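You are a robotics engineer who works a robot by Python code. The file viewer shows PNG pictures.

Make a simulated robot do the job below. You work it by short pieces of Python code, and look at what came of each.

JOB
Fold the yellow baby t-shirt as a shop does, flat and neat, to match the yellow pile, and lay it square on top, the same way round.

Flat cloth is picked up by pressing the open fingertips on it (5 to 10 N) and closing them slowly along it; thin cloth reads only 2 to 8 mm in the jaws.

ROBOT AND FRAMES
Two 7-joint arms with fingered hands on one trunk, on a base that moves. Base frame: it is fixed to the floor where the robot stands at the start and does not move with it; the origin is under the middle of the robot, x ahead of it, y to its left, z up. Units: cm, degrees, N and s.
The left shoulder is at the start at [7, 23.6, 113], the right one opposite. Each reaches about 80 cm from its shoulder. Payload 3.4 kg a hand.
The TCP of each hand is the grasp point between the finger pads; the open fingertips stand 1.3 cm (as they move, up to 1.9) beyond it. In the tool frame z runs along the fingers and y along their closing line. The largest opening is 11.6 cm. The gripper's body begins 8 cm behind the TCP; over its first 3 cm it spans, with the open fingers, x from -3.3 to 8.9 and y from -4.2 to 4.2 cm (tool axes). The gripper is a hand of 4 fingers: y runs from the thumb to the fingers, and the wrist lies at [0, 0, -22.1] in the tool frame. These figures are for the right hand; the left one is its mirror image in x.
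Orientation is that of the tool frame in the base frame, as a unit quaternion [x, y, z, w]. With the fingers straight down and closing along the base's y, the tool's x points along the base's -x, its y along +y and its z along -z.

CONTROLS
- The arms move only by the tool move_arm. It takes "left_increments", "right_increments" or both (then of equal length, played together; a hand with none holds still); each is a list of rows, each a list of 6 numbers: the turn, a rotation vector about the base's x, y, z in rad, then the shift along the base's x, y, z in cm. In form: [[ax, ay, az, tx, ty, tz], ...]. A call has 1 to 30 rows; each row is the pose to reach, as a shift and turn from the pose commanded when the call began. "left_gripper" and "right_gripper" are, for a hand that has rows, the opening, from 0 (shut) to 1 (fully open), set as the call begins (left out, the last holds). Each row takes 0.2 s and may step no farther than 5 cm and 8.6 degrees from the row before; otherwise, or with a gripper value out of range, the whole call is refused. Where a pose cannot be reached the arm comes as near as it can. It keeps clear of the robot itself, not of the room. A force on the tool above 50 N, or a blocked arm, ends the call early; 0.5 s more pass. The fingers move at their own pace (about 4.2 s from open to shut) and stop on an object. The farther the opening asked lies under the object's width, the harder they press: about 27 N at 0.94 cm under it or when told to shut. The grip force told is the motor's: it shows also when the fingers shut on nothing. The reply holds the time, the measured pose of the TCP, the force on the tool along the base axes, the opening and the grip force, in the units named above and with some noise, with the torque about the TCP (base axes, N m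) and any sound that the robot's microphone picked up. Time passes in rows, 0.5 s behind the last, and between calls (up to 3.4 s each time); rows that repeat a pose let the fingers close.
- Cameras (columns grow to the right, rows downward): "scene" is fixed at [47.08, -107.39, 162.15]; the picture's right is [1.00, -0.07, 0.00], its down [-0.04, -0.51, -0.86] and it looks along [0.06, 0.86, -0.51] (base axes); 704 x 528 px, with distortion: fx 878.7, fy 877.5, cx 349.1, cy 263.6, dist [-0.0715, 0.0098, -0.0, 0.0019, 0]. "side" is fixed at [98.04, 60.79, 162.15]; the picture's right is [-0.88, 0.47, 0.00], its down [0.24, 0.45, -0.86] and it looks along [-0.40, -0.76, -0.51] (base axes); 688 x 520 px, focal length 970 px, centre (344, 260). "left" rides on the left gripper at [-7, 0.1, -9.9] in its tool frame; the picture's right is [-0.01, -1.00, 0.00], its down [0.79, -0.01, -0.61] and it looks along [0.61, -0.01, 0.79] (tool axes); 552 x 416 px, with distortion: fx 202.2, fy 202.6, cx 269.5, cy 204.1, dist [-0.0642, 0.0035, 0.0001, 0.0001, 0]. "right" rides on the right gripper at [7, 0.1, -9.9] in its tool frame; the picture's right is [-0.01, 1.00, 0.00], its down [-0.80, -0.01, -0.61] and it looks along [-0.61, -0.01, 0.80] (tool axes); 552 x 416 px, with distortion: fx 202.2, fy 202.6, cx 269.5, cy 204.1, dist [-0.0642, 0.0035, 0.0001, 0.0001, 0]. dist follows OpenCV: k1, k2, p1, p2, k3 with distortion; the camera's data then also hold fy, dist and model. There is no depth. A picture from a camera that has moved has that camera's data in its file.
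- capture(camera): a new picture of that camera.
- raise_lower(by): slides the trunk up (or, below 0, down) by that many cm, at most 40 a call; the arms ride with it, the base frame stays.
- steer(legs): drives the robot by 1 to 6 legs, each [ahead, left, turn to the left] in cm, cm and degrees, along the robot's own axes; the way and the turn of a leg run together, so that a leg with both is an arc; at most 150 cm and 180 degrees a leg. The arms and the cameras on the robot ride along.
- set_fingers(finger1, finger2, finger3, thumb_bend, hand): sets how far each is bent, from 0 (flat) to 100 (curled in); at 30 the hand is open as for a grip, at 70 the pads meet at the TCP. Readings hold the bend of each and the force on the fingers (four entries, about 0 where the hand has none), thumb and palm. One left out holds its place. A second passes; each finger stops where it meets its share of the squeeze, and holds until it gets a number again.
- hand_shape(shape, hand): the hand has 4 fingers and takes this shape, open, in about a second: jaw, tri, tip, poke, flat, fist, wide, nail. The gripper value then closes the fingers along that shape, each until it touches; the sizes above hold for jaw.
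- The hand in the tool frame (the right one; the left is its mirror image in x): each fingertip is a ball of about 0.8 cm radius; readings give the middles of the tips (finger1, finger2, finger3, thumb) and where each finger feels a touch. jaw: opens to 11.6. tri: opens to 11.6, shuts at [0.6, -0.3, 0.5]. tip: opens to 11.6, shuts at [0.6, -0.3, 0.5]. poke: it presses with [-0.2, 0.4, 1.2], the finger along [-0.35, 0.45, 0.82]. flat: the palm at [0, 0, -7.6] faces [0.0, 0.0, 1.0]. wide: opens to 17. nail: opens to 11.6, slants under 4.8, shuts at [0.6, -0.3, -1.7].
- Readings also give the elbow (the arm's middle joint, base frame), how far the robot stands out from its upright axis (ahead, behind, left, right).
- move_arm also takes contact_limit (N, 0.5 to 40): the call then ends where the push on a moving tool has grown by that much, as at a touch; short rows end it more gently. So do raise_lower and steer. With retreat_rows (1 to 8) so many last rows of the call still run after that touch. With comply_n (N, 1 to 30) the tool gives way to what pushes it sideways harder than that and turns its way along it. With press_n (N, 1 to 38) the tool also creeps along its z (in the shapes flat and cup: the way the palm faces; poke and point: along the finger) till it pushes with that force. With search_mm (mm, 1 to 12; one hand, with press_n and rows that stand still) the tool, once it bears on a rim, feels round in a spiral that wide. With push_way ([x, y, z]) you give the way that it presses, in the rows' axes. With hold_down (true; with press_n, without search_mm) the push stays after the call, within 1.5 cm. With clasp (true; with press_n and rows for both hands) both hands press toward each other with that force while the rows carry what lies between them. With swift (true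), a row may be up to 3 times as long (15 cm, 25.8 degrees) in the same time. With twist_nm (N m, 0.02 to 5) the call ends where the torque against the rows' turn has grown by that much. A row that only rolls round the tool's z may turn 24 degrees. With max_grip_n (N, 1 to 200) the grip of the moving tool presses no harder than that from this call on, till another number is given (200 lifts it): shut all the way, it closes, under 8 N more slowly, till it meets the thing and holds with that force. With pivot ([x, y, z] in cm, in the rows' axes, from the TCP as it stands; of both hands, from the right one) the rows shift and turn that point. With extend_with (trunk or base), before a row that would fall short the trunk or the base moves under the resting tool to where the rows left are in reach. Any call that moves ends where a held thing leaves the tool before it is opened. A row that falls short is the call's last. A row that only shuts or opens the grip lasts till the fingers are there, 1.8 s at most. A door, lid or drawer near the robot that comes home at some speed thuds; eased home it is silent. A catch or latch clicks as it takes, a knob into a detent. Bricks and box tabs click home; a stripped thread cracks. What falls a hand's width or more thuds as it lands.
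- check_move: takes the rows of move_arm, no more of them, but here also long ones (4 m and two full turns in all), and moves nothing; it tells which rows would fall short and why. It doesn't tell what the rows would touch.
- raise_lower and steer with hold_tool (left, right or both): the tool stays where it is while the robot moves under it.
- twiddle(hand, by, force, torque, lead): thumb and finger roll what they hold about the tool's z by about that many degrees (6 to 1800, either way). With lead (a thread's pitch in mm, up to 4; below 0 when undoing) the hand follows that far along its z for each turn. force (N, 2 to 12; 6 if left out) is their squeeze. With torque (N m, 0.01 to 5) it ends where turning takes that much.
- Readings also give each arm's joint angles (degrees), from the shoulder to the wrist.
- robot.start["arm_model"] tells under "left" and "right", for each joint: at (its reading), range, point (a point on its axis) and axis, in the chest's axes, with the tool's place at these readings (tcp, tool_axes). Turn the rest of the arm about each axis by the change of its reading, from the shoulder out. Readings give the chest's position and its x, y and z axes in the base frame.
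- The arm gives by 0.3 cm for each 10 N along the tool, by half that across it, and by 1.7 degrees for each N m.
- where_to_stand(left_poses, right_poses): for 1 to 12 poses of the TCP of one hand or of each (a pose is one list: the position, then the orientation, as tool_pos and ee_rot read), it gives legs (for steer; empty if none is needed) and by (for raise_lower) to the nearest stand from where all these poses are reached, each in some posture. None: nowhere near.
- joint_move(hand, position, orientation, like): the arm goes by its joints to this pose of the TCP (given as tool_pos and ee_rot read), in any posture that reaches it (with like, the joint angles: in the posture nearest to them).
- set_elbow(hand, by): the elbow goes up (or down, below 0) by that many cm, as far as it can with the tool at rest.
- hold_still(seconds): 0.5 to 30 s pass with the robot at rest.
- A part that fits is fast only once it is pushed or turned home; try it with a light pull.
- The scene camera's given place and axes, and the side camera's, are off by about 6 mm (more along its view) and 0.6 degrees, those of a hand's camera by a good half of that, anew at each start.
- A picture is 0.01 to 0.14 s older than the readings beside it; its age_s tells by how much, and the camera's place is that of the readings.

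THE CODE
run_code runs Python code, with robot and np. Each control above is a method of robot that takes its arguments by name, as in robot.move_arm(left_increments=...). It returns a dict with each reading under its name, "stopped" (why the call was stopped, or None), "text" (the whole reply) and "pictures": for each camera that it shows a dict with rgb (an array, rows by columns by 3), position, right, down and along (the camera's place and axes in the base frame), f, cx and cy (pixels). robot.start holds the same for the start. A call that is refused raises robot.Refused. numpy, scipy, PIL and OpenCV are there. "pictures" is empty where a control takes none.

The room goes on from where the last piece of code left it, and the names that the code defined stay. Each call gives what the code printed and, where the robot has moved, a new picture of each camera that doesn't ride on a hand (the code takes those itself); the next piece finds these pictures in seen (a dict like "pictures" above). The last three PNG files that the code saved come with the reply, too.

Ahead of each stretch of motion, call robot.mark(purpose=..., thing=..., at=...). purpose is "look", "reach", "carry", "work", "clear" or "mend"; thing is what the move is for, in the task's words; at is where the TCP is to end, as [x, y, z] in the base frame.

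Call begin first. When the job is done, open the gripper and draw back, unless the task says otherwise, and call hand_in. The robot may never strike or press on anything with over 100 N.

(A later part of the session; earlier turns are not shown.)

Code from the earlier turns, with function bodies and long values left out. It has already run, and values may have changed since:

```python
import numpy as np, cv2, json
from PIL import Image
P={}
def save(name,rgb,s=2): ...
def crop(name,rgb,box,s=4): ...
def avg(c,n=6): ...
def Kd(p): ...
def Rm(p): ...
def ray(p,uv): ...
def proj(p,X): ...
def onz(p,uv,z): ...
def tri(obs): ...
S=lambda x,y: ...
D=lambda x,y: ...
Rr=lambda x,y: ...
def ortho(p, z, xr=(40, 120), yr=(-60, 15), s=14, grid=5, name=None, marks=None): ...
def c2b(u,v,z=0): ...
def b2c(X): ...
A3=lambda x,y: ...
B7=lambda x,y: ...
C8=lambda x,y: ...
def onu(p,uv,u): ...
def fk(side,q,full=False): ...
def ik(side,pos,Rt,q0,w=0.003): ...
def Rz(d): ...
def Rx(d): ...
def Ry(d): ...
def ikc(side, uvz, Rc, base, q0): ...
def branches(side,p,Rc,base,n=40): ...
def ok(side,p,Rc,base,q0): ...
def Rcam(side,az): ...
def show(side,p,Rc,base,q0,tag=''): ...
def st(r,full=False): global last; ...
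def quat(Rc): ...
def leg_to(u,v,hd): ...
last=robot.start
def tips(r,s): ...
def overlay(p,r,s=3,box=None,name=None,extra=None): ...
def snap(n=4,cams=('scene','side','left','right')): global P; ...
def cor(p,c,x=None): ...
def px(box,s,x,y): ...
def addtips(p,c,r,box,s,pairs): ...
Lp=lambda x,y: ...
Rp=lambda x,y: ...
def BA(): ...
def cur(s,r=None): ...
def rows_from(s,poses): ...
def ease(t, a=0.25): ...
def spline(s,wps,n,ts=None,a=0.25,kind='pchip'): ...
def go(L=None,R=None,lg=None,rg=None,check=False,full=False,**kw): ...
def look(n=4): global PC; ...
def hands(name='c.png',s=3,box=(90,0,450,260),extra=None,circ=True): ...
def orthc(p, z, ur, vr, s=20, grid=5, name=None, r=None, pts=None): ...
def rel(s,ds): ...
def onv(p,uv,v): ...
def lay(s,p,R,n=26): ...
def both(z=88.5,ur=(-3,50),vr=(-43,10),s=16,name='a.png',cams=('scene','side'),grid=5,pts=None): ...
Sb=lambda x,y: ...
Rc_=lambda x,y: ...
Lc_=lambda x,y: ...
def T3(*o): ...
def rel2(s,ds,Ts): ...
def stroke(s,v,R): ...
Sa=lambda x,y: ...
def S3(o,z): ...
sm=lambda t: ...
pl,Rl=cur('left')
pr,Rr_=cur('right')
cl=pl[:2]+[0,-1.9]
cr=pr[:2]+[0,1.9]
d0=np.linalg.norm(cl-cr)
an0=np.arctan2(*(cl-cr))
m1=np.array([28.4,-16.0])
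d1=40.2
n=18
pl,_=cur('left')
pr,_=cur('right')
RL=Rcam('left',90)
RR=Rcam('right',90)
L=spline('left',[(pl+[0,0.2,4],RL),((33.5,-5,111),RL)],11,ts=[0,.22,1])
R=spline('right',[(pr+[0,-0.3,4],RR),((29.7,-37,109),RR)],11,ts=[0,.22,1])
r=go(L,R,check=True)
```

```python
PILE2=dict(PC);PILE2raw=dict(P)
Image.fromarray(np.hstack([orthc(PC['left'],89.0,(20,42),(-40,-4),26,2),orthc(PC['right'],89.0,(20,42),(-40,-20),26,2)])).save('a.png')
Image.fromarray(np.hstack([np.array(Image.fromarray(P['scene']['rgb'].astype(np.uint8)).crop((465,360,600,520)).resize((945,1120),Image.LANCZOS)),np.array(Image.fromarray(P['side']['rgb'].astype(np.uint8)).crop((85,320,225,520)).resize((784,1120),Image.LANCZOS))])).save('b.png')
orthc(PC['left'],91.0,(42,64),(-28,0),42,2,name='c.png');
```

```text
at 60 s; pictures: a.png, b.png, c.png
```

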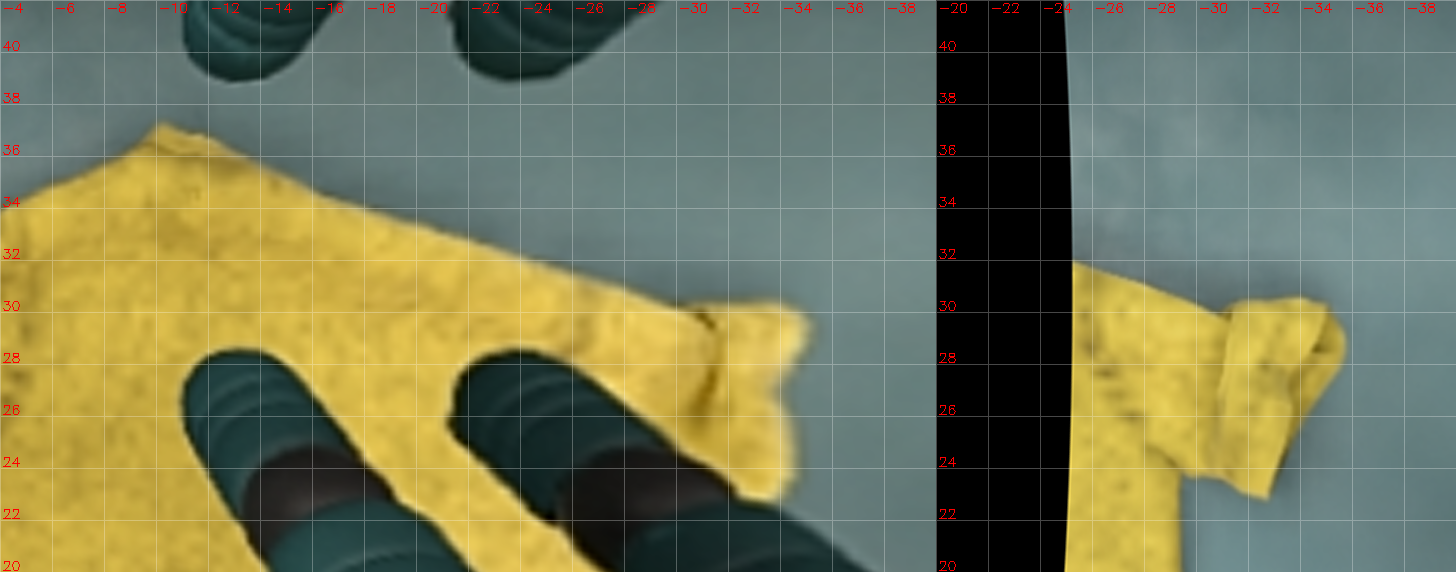

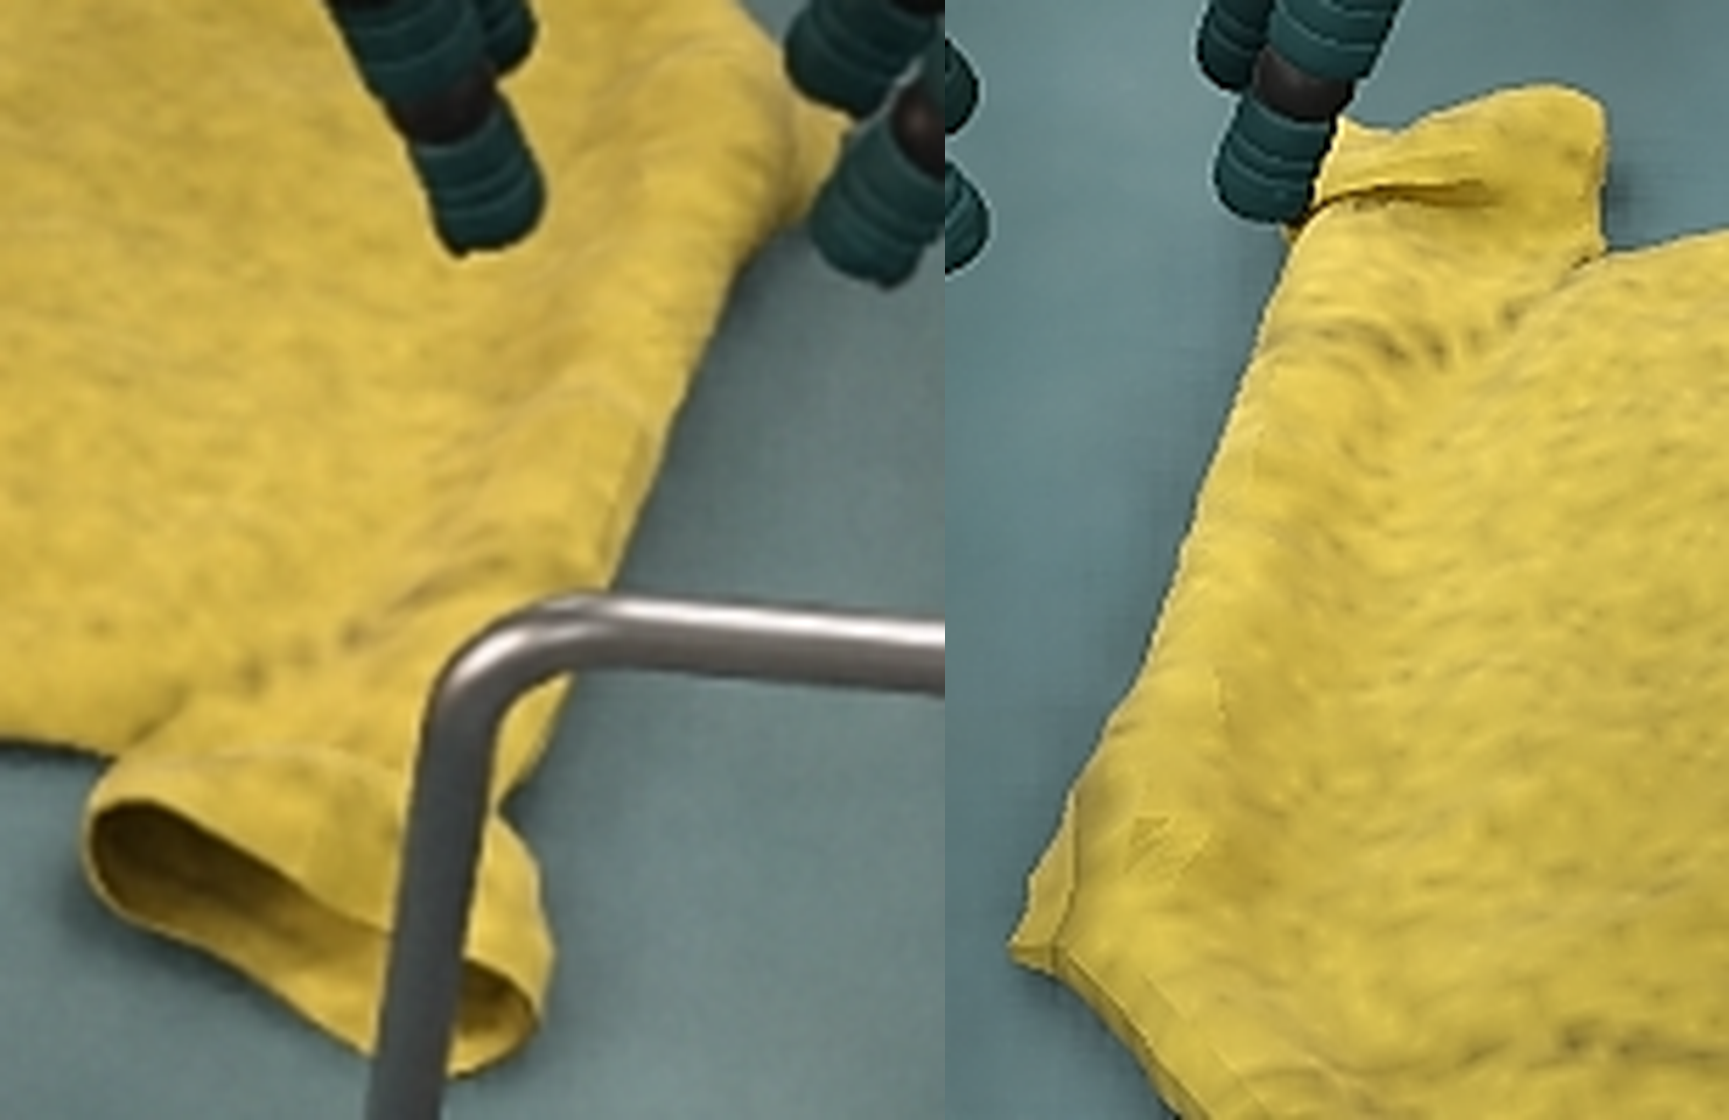

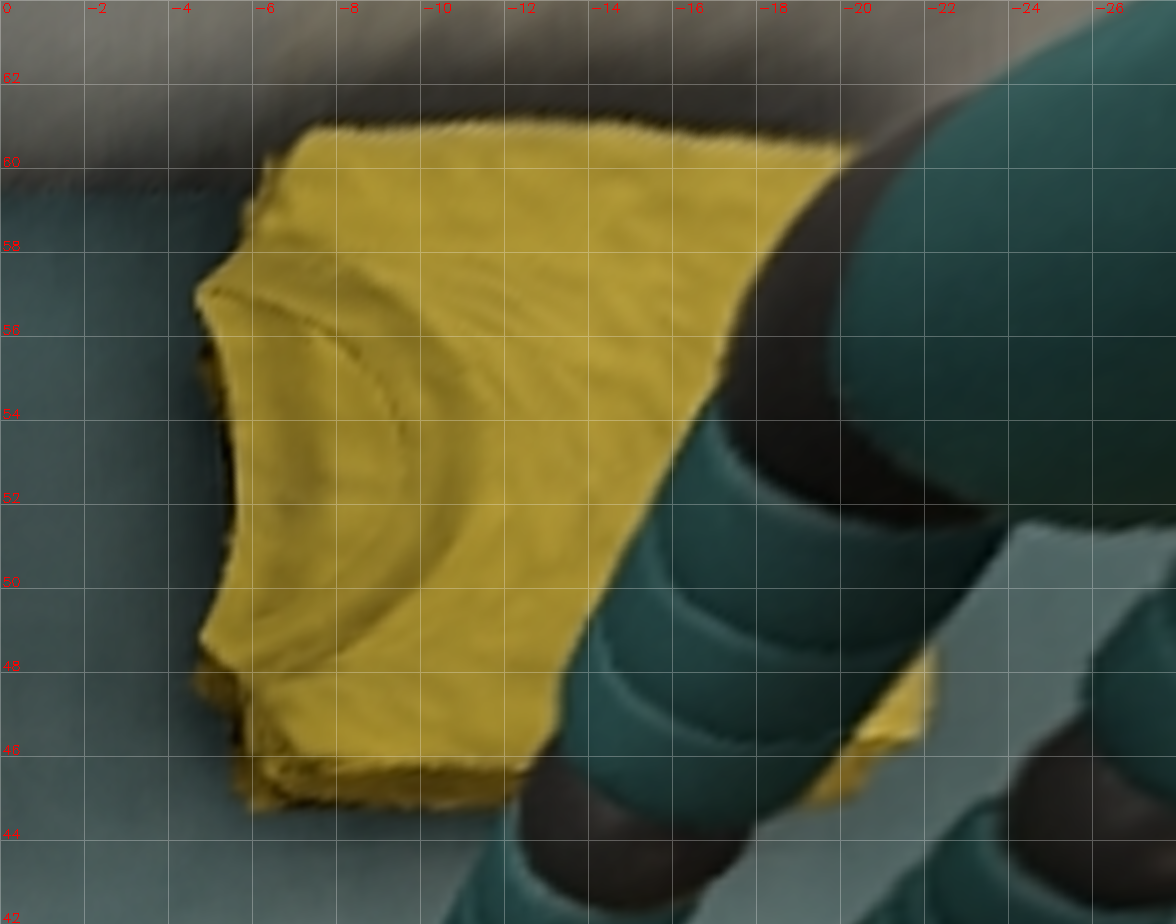

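```python
st(robot.raise_lower(by=-13))
RL=Rcam('left',90);RR=Rcam('right',67)
L=spline('left',[((35.2,-8.6,93.5),RL),((35.5,-9.1,92.0),RL)],6,ts=[0,.7,1])
R=spline('right',[((28.6,-35.9,93.8),RR),((28.46,-35.75,92.8),RR)],6,ts=[0,.7,1])
r=go(L,R,check=True)
if 'every row is in reach' in r['text']:
    go(L,R)
    look()
    Image.fromarray(np.hstack([orthc(PC['left'],89.0,(28,42),(-18,-4),55,2,r=last),orthc(PC['right'],89.3,(22,36),(-41,-27),55,2,r=last)])).save('a.png')
```

```text
t 62.4 stopped None
  left uvz [33.48 -4.89 97.89] zdir [-0.    0.01 -1.  ] F [0.05 0.22 0.5 ] w 3.55 grip 0.1 q [ 104.   18. -107.   62.  -73.   86.   42.] elb [  9.  13. 122.]
  right uvz [ 29.7  -37.01  95.93] zdir [ 0.   -0.01 -1.  ] F [ 0.27 -0.76  0.3 ] w 3.44 grip 0.0 q [ 101.   39. -102.   83.  -82.   86. -138.] elb [  5. -55. 120.]
  base [-24.49 -16.87] 0.0 chest z 116.46
every row is in reach
left fingertips at the last pose, as now bent (base frame): [[82.2, -14.3, 91.4], [81.3, -18.0, 91.5], [86.3, -19.1, 91.6], [87.1, -15.4, 91.5]]
right fingertips at the last pose, as now bent (base frame): [[74.7, -41.0, 92.3], [72.6, -44.1, 92.2], [68.4, -41.1, 92.2], [70.7, -38.0, 92.2]]
t 64.1 stopped None
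  left uvz [35.54 -9.2  91.9 ] zdir [ 0.   -0.01 -1.  ] F [ 0.02 -0.1   0.5 ] w 3.55 grip 0.1 q [  95.    7. -107.   47.  -75.   81.   39.] elb [ 10.   8. 118.]
  right uvz [ 28.46 -35.77  92.77] zdir [ 0.  0. -1.] F [0.76 0.27 0.8 ] w 3.44 grip 0.0 q [  98.   40. -104.   87.  -83.   82. -111.] elb [  5. -55. 119.]
  base [-24.49 -16.87] 0.0 chest z 116.47
  >> ["left joints allow a turn about the tool's z of: [210.0, -140.0]", "right joints allow a turn about the tool's z of: [280.0, -60.0]"]
at 64 s; pictures: scene, side, a.png
```

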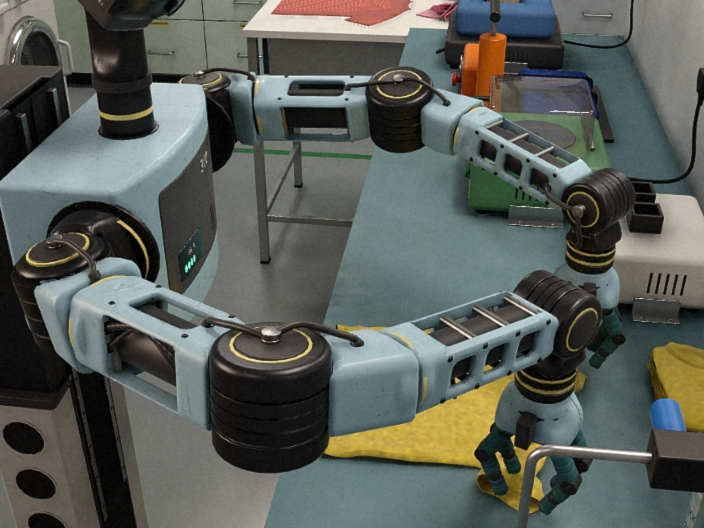

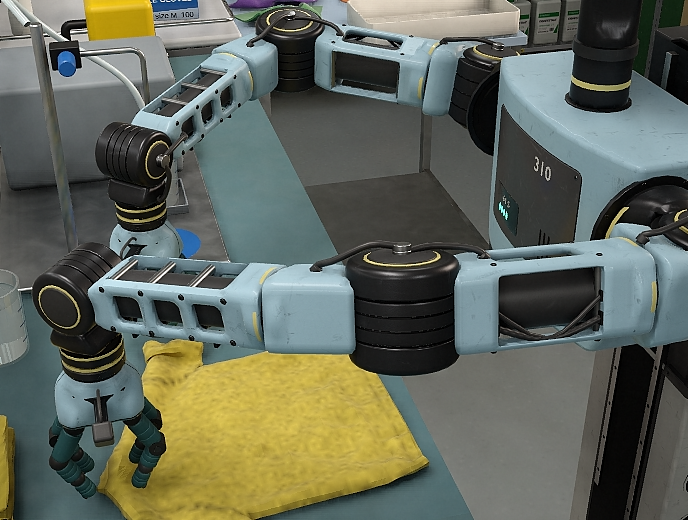

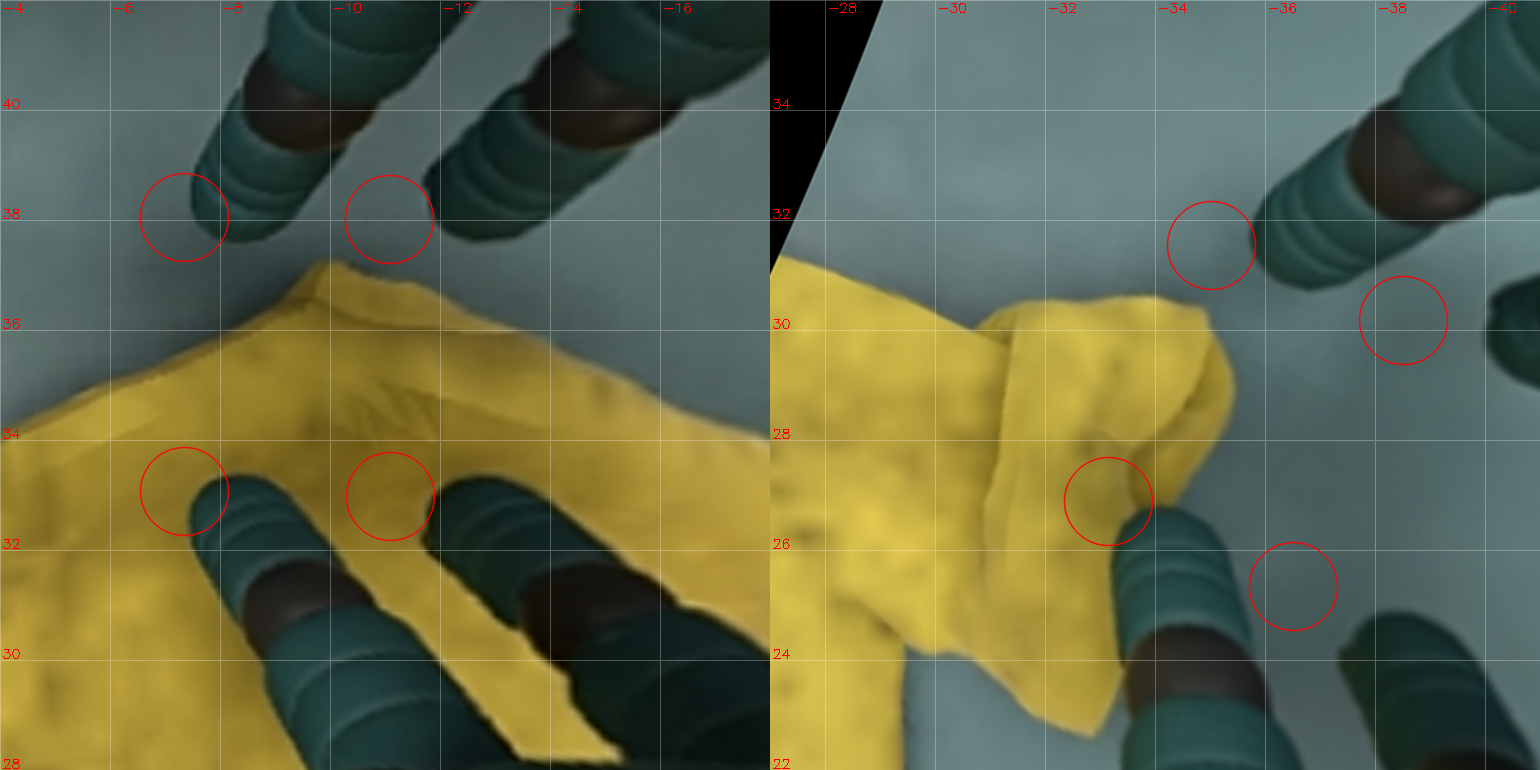

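```python
def pressrows(s,duv,ztar=89.6,n=4,hold=3):
    p,R=cur(s); out=[]
    for t in ease(np.arange(1,n+1)/n,.3):
        out.append((np.array([p[0]+duv[0]*min(1,t*1.8),p[1]+duv[1]*min(1,t*1.8),p[2]+(ztar-p[2])*t]),R))
    return out+[out[-1]]*hold
go(pressrows('left',(-.3,.4),90.4),pressrows('right',(.05,-.2),90.4),press_n=7,max_grip_n=15)
if min(last['left_force'][2],last['right_force'][2])>3.5:
    z0=[(0,0,0)]*8
    go(rel('left',z0),rel('right',z0),lg=0,rg=0,press_n=7,full=True)
look(); hands(s=2.6,circ=False)
```

```text
t 66.2 stopped None
  left uvz [35.14 -8.76 89.41] zdir [ 0.   -0.01 -1.  ] F [ 0.78 -0.75  7.2 ] w 3.53 grip 0.1 q [  93.    7. -108.   48.  -76.   78.   39.] elb [ 10.   8. 117.]
  right uvz [ 28.53 -35.95  89.38] zdir [-0.    0.01 -1.  ] F [1.6  1.58 6.7 ] w 3.46 grip 0.1 q [  94.   39. -104.   85.  -85.   78. -112.] elb [  5. -55. 118.]
  base [-24.49 -16.87] 0.0 chest z 116.48
  >> ["left joints allow a turn about the tool's z of: [210.0, -130.0]", "right joints allow a turn about the tool's z of: [280.0, -60.0]"]
t 69.7 stopped None
  left uvz [35.15 -8.76 89.45] zdir [ 0. -0. -1.] F [-0.98 -1.14  6.6 ] w 0.0 grip 15.1 q [  93.    7. -108.   48.  -76.   78.   39.] elb [ 10.   8. 117.]
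     tips [[-1.88, 1.11, 0.52], [1.88, 1.47, 0.42], [1.91, -0.24, 0.43], [-1.83, -0.36, 0.56]] ff [0.0, 0.1, 0.0, 0.0, 0.0, 0.0] bend [68.0, 66.0, 73.0, 70.0]
  right uvz [ 28.48 -35.95  89.41] zdir [ 0.    0.01 -1.  ] F [0.39 1.01 7.2 ] w 0.0 grip 14.4 q [  94.   39. -104.   86.  -86.   78. -111.] elb [  5. -55. 118.]
     tips [[1.96, 0.79, 0.54], [-1.9, 0.42, 0.46], [-1.86, -0.49, 0.55], [1.95, -0.91, 0.52]] ff [0.2, 0.0, 0.1, 0.0, 0.1, 0.0] bend [70.0, 71.0, 71.0, 69.0]
  base [-24.49 -16.87] 0.0 chest z 116.47
  >> ["left joints allow a turn about the tool's z of: [210.0, -130.0]", "right joints allow a turn about the tool's z of: [280.0, -60.0]"]
at 70 s; pictures: scene, side, c.png
```

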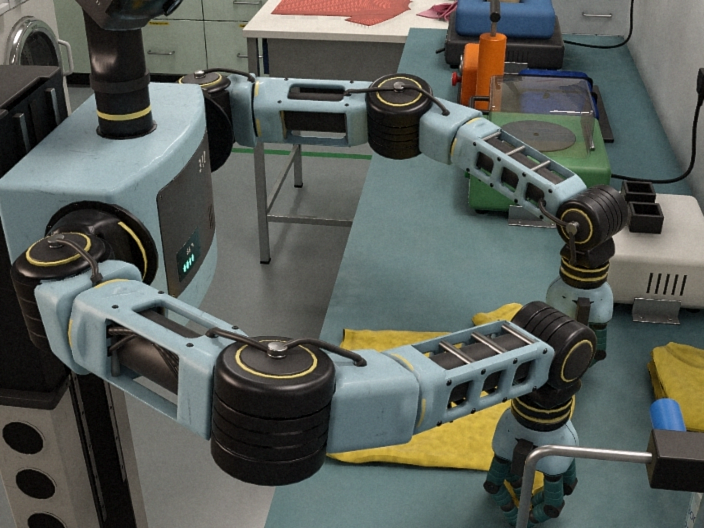

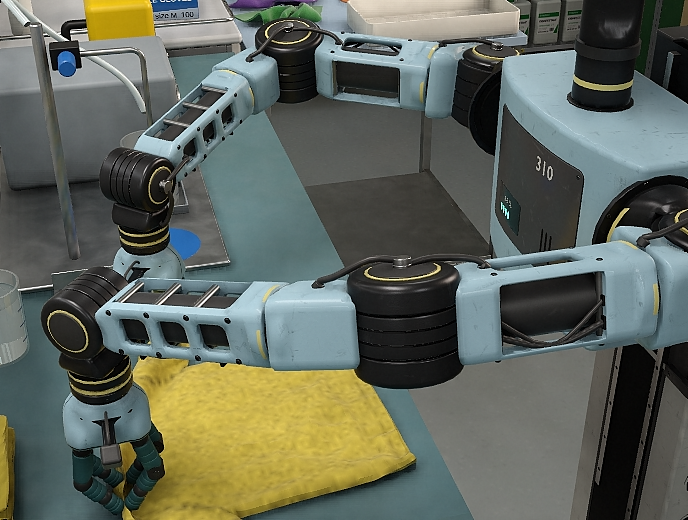

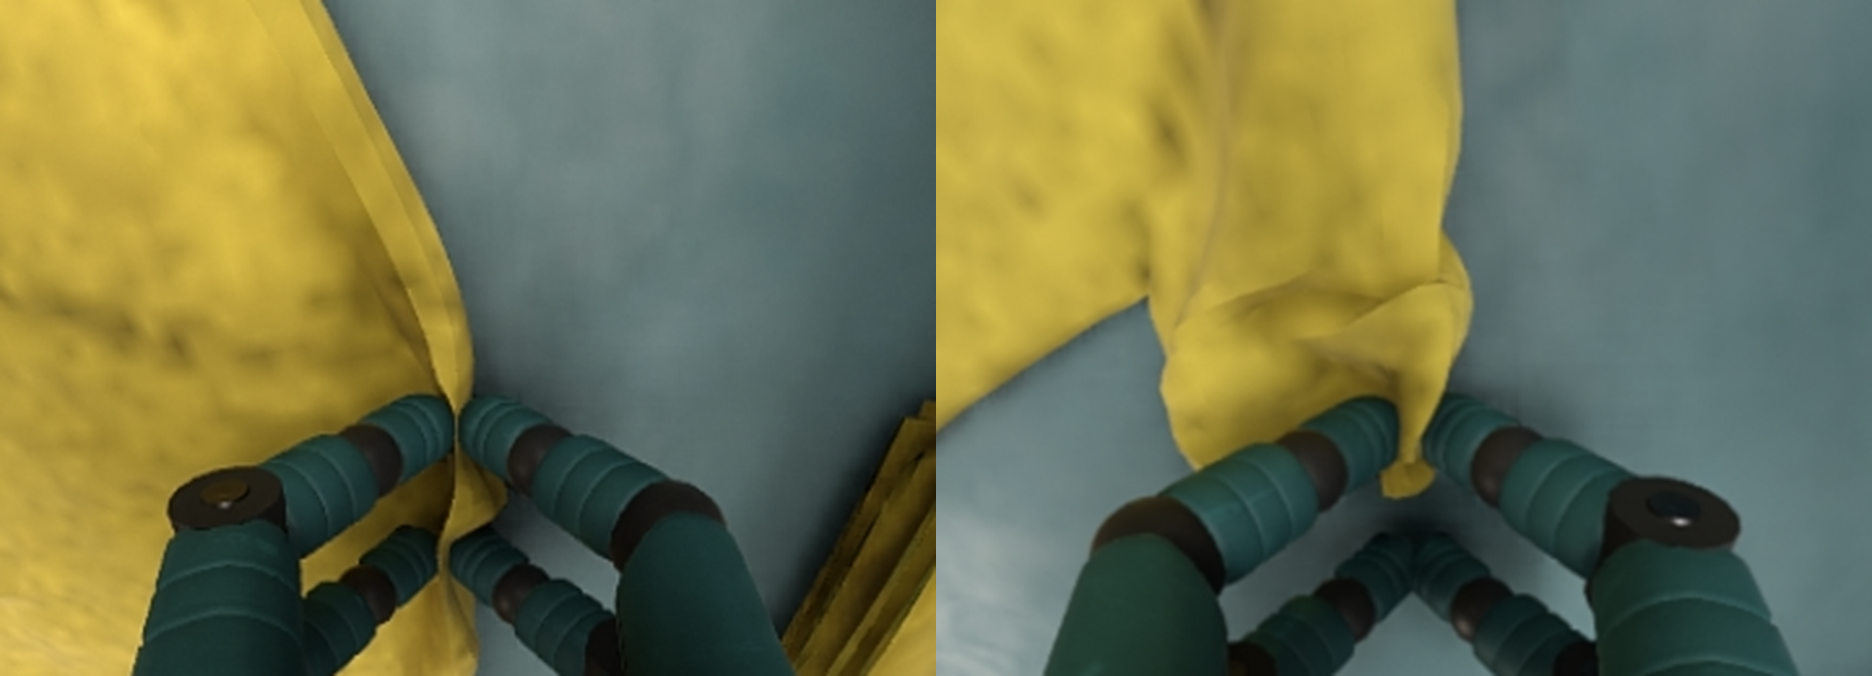

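```python
pl,Rl=cur('left');pr,Rr_=cur('right')
L=spline('left',[(pl+[-.6,0,6.5],Rl)],9);R=spline('right',[(pr+[-.3,-2.1,6.0],Rr_)],9)
go(L,R)
look(); hands(s=1.7,box=(0,0,552,416),circ=False)
Image.fromarray(np.hstack([np.array(Image.fromarray(P['scene']['rgb'].astype(np.uint8)).crop((465,330,640,528)).resize((875,990),Image.LANCZOS)),np.array(Image.fromarray(P['side']['rgb'].astype(np.uint8)).crop((50,322,225,520)).resize((875,990),Image.LANCZOS))])).save('b.png')
```

```text
t 72.3 stopped None
  left uvz [34.63 -8.86 95.64] zdir [ 0.   -0.01 -1.  ] F [ 0.12 -1.   -1.  ] w 0.0 grip 14.9 q [  99.   10. -106.   53.  -74.   84.   41.] elb [  9.   9. 120.]
  right uvz [ 28.21 -38.08  95.14] zdir [ 0.  0. -1.] F [0.84 1.31 0.2 ] w 0.0 grip 14.6 q [ 100.   43. -102.   88.  -83.   85. -113.] elb [  4. -57. 120.]
  base [-24.49 -16.87] 0.0 chest z 116.47
  >> ["left joints allow a turn about the tool's z of: [210.0, -130.0]", "right joints allow a turn about the tool's z of: [290.0, -50.0]"]
at 72 s; pictures: scene, side, c.png, b.png
```

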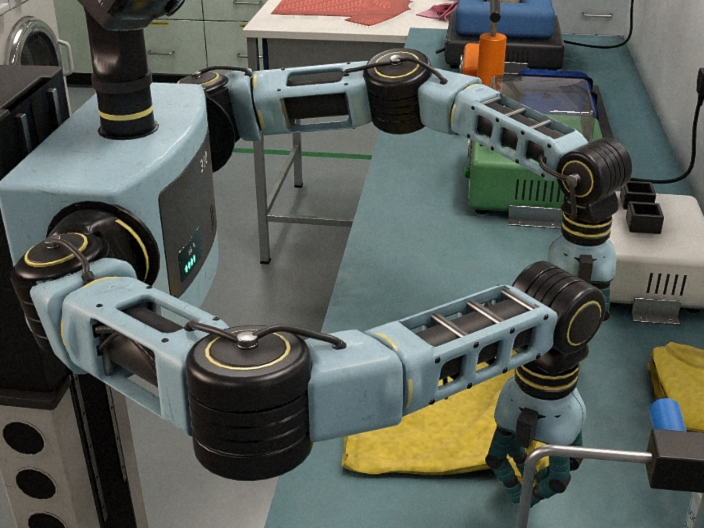

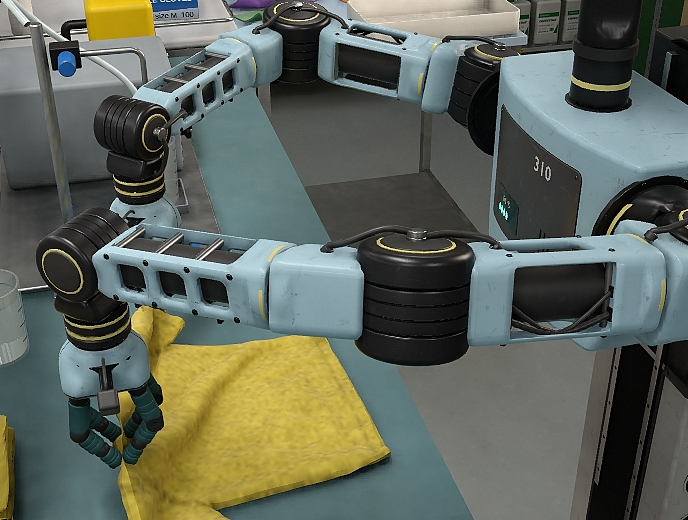

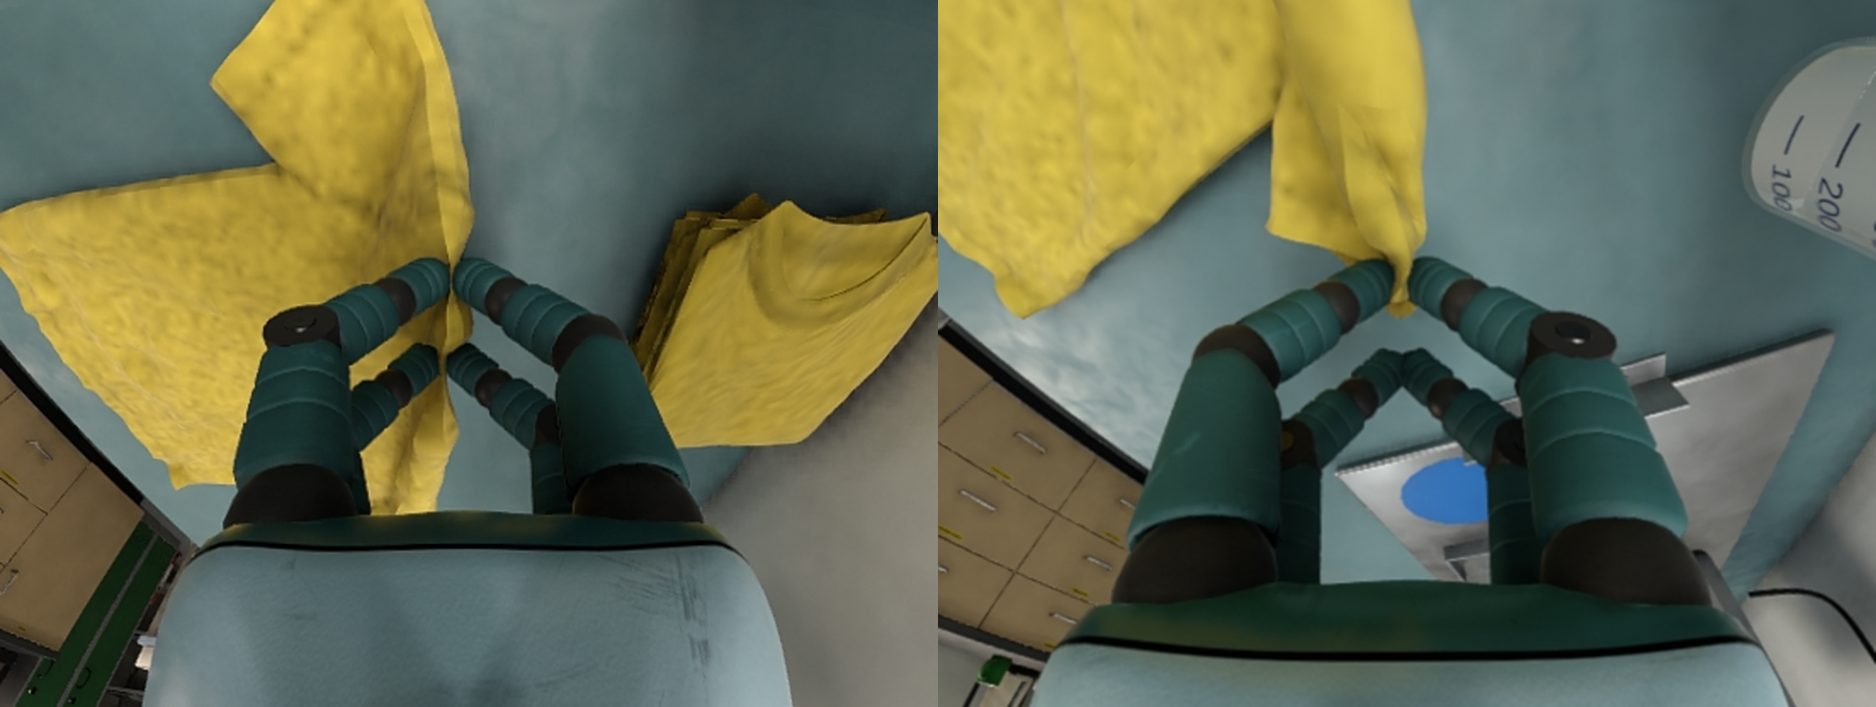

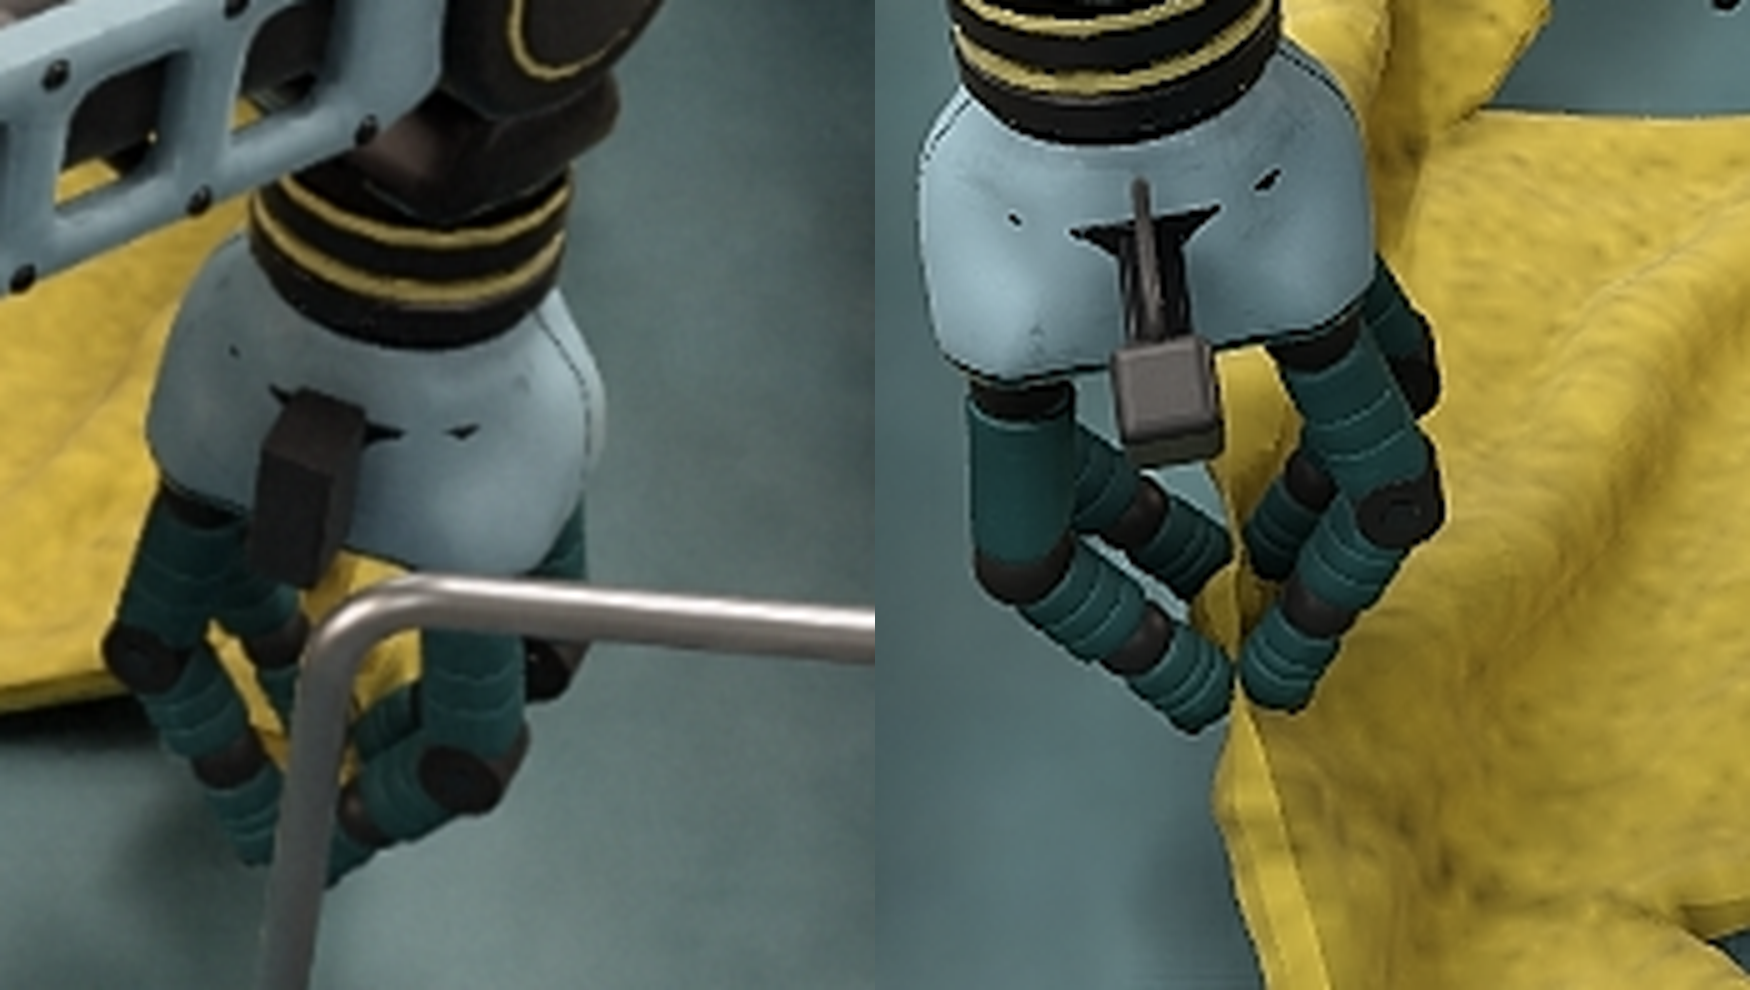

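```python
print(last['clock'], cur('left')[0], cur('right')[0])
look(4)
crop('a.png',P['left']['rgb'],(190,120,340,310),6)
crop('b.png',P['right']['rgb'],(130,0,330,200),5)
both(name='c.png')
```

```text
72.3 [34.63 -8.86 95.64] [ 28.21 -38.08  95.14]
at 72 s; pictures: a.png, b.png, c.png
```

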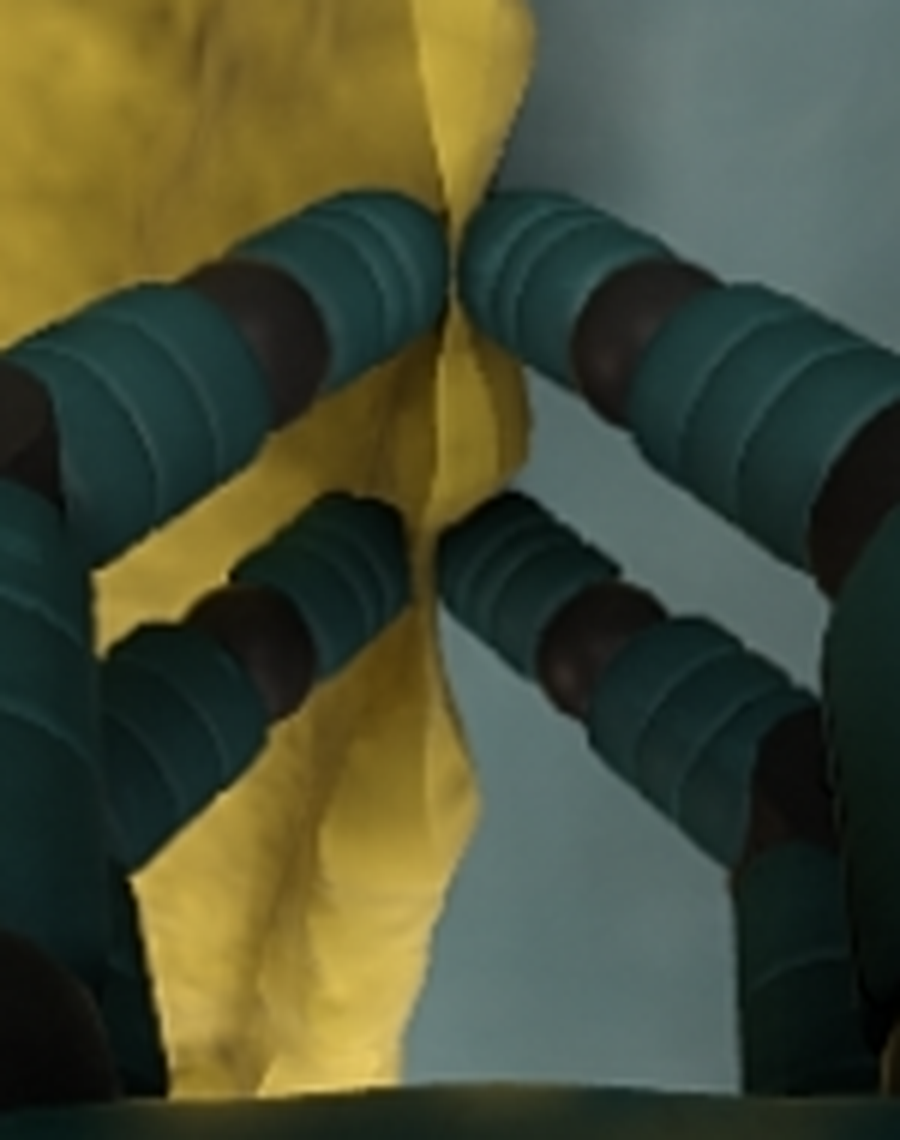

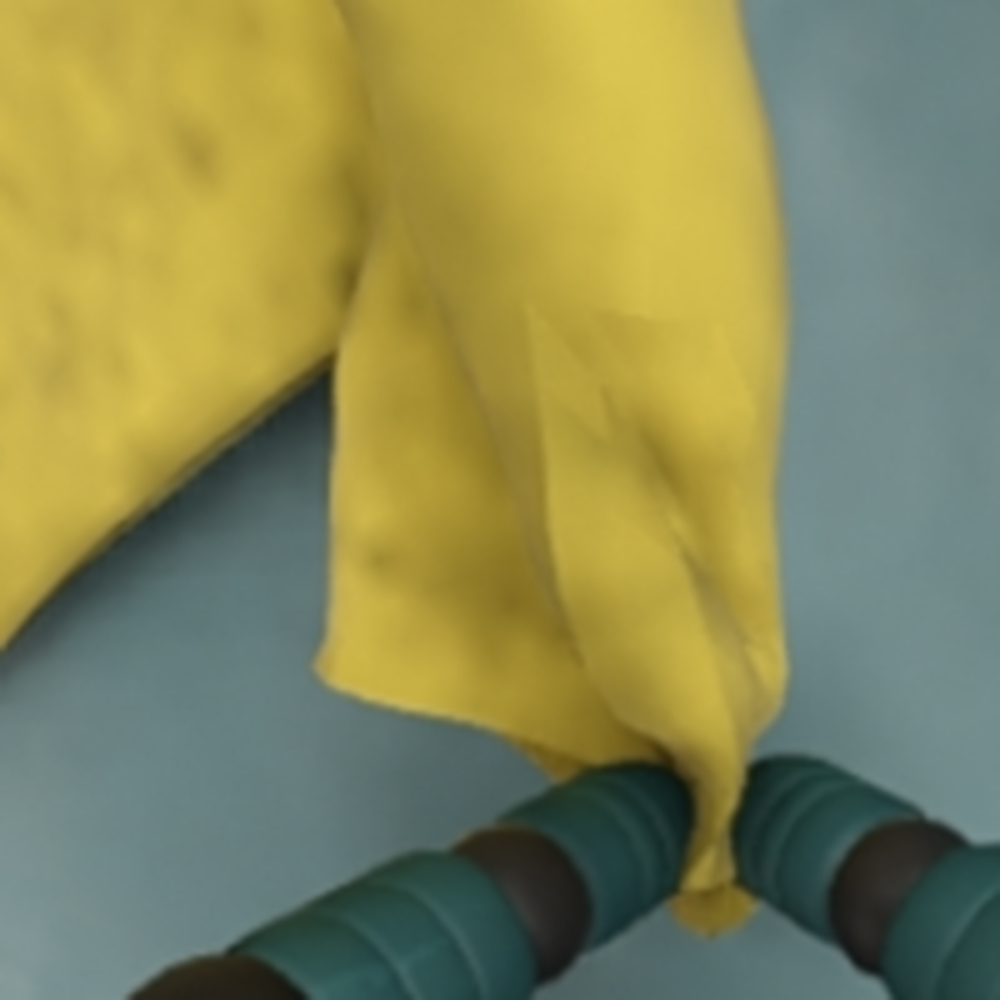

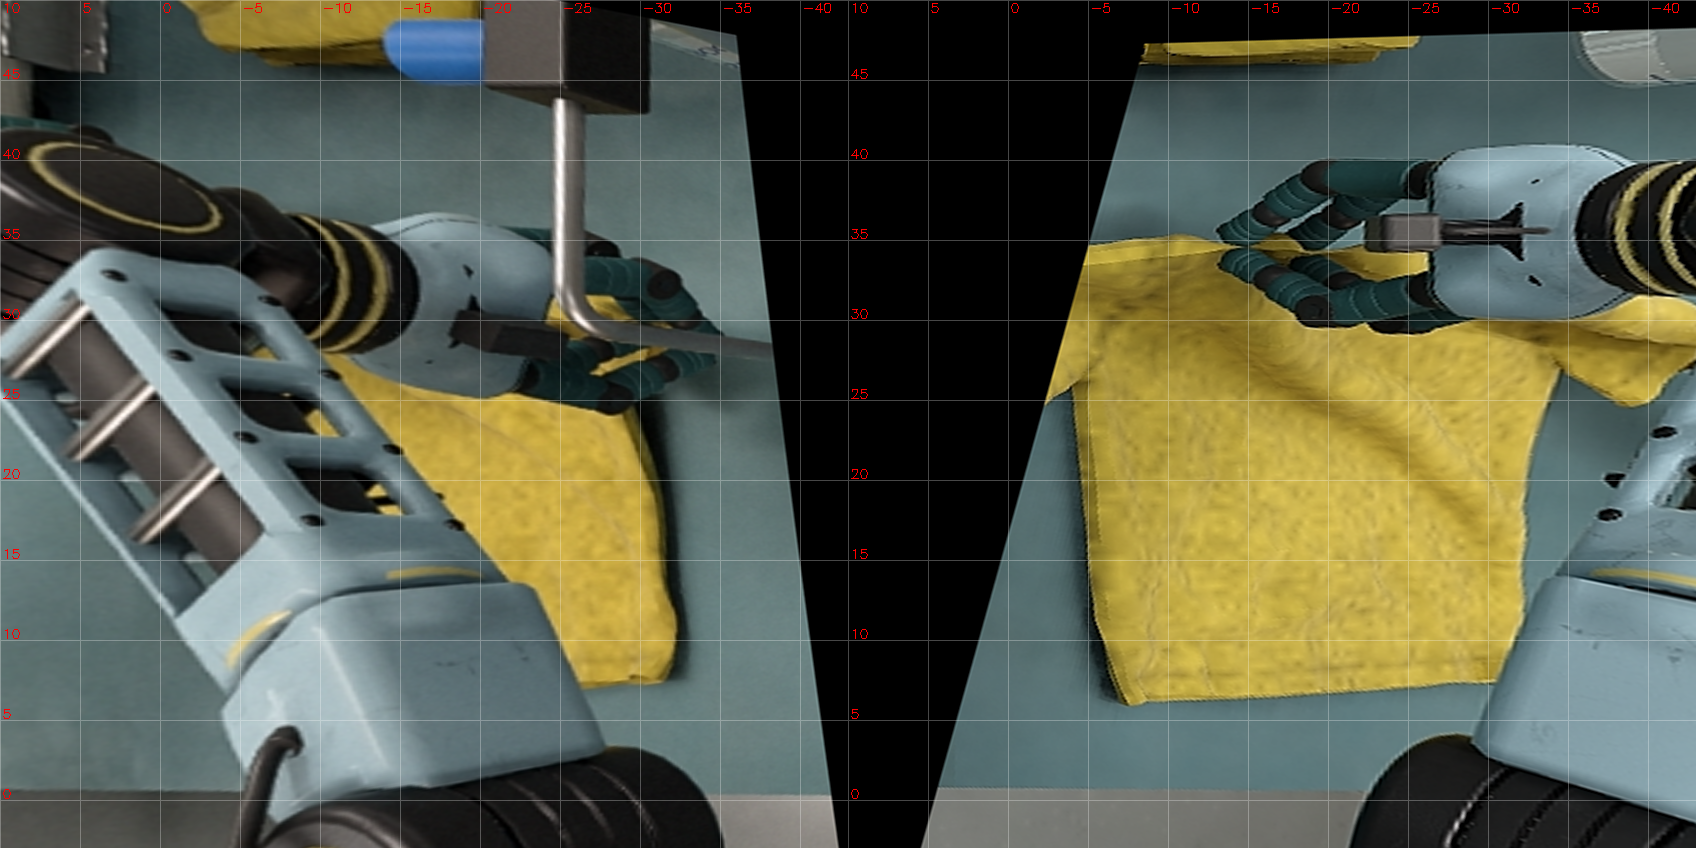

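```python
pl,Rl=cur('left');pr,Rr_=cur('right')
T=Ry(-15)
L=spline('left',[((36.0,-9.8,93.6),T@Rl),((34.8,-10.2,91.7),T@Rl),((32.6,-10.3,90.3),T@Rl)],12,ts=[0,.42,.7,1],a=.2)
R=spline('right',[((28.9,-38.7,93.4),T@Rr_),((27.4,-38.9,91.6),T@Rr_),((25.0,-38.9,90.3),T@Rr_)],12,ts=[0,.42,.7,1],a=.2)
go(L,R)
look(); hands(s=1.7,box=(0,0,552,416),circ=False); both()
```

```text
t 75.1 stopped None
  left uvz [ 32.63 -10.25  90.31] zdir [ 0.26 -0.   -0.97] F [ 0.57 -1.2   0.4 ] w 0.0 grip 14.6 q [ 101.   18. -114.   81.  -90.   64.   64.] elb [  9.  13. 120.]
  right uvz [ 24.98 -38.86  90.31] zdir [ 0.26  0.   -0.97] F [0.66 0.25 0.5 ] w 0.0 grip 15.0 q [  99.   57. -109.  113. -103.   69.  -98.] elb [ -0. -62. 118.]
  base [-24.49 -16.87] 0.0 chest z 116.53
  >> ["left joints allow a turn about the tool's z of: [230.0, -110.0]", "right joints allow a turn about the tool's z of: [270.0, -70.0]"]
at 75 s; pictures: scene, side, c.png, a.png
```

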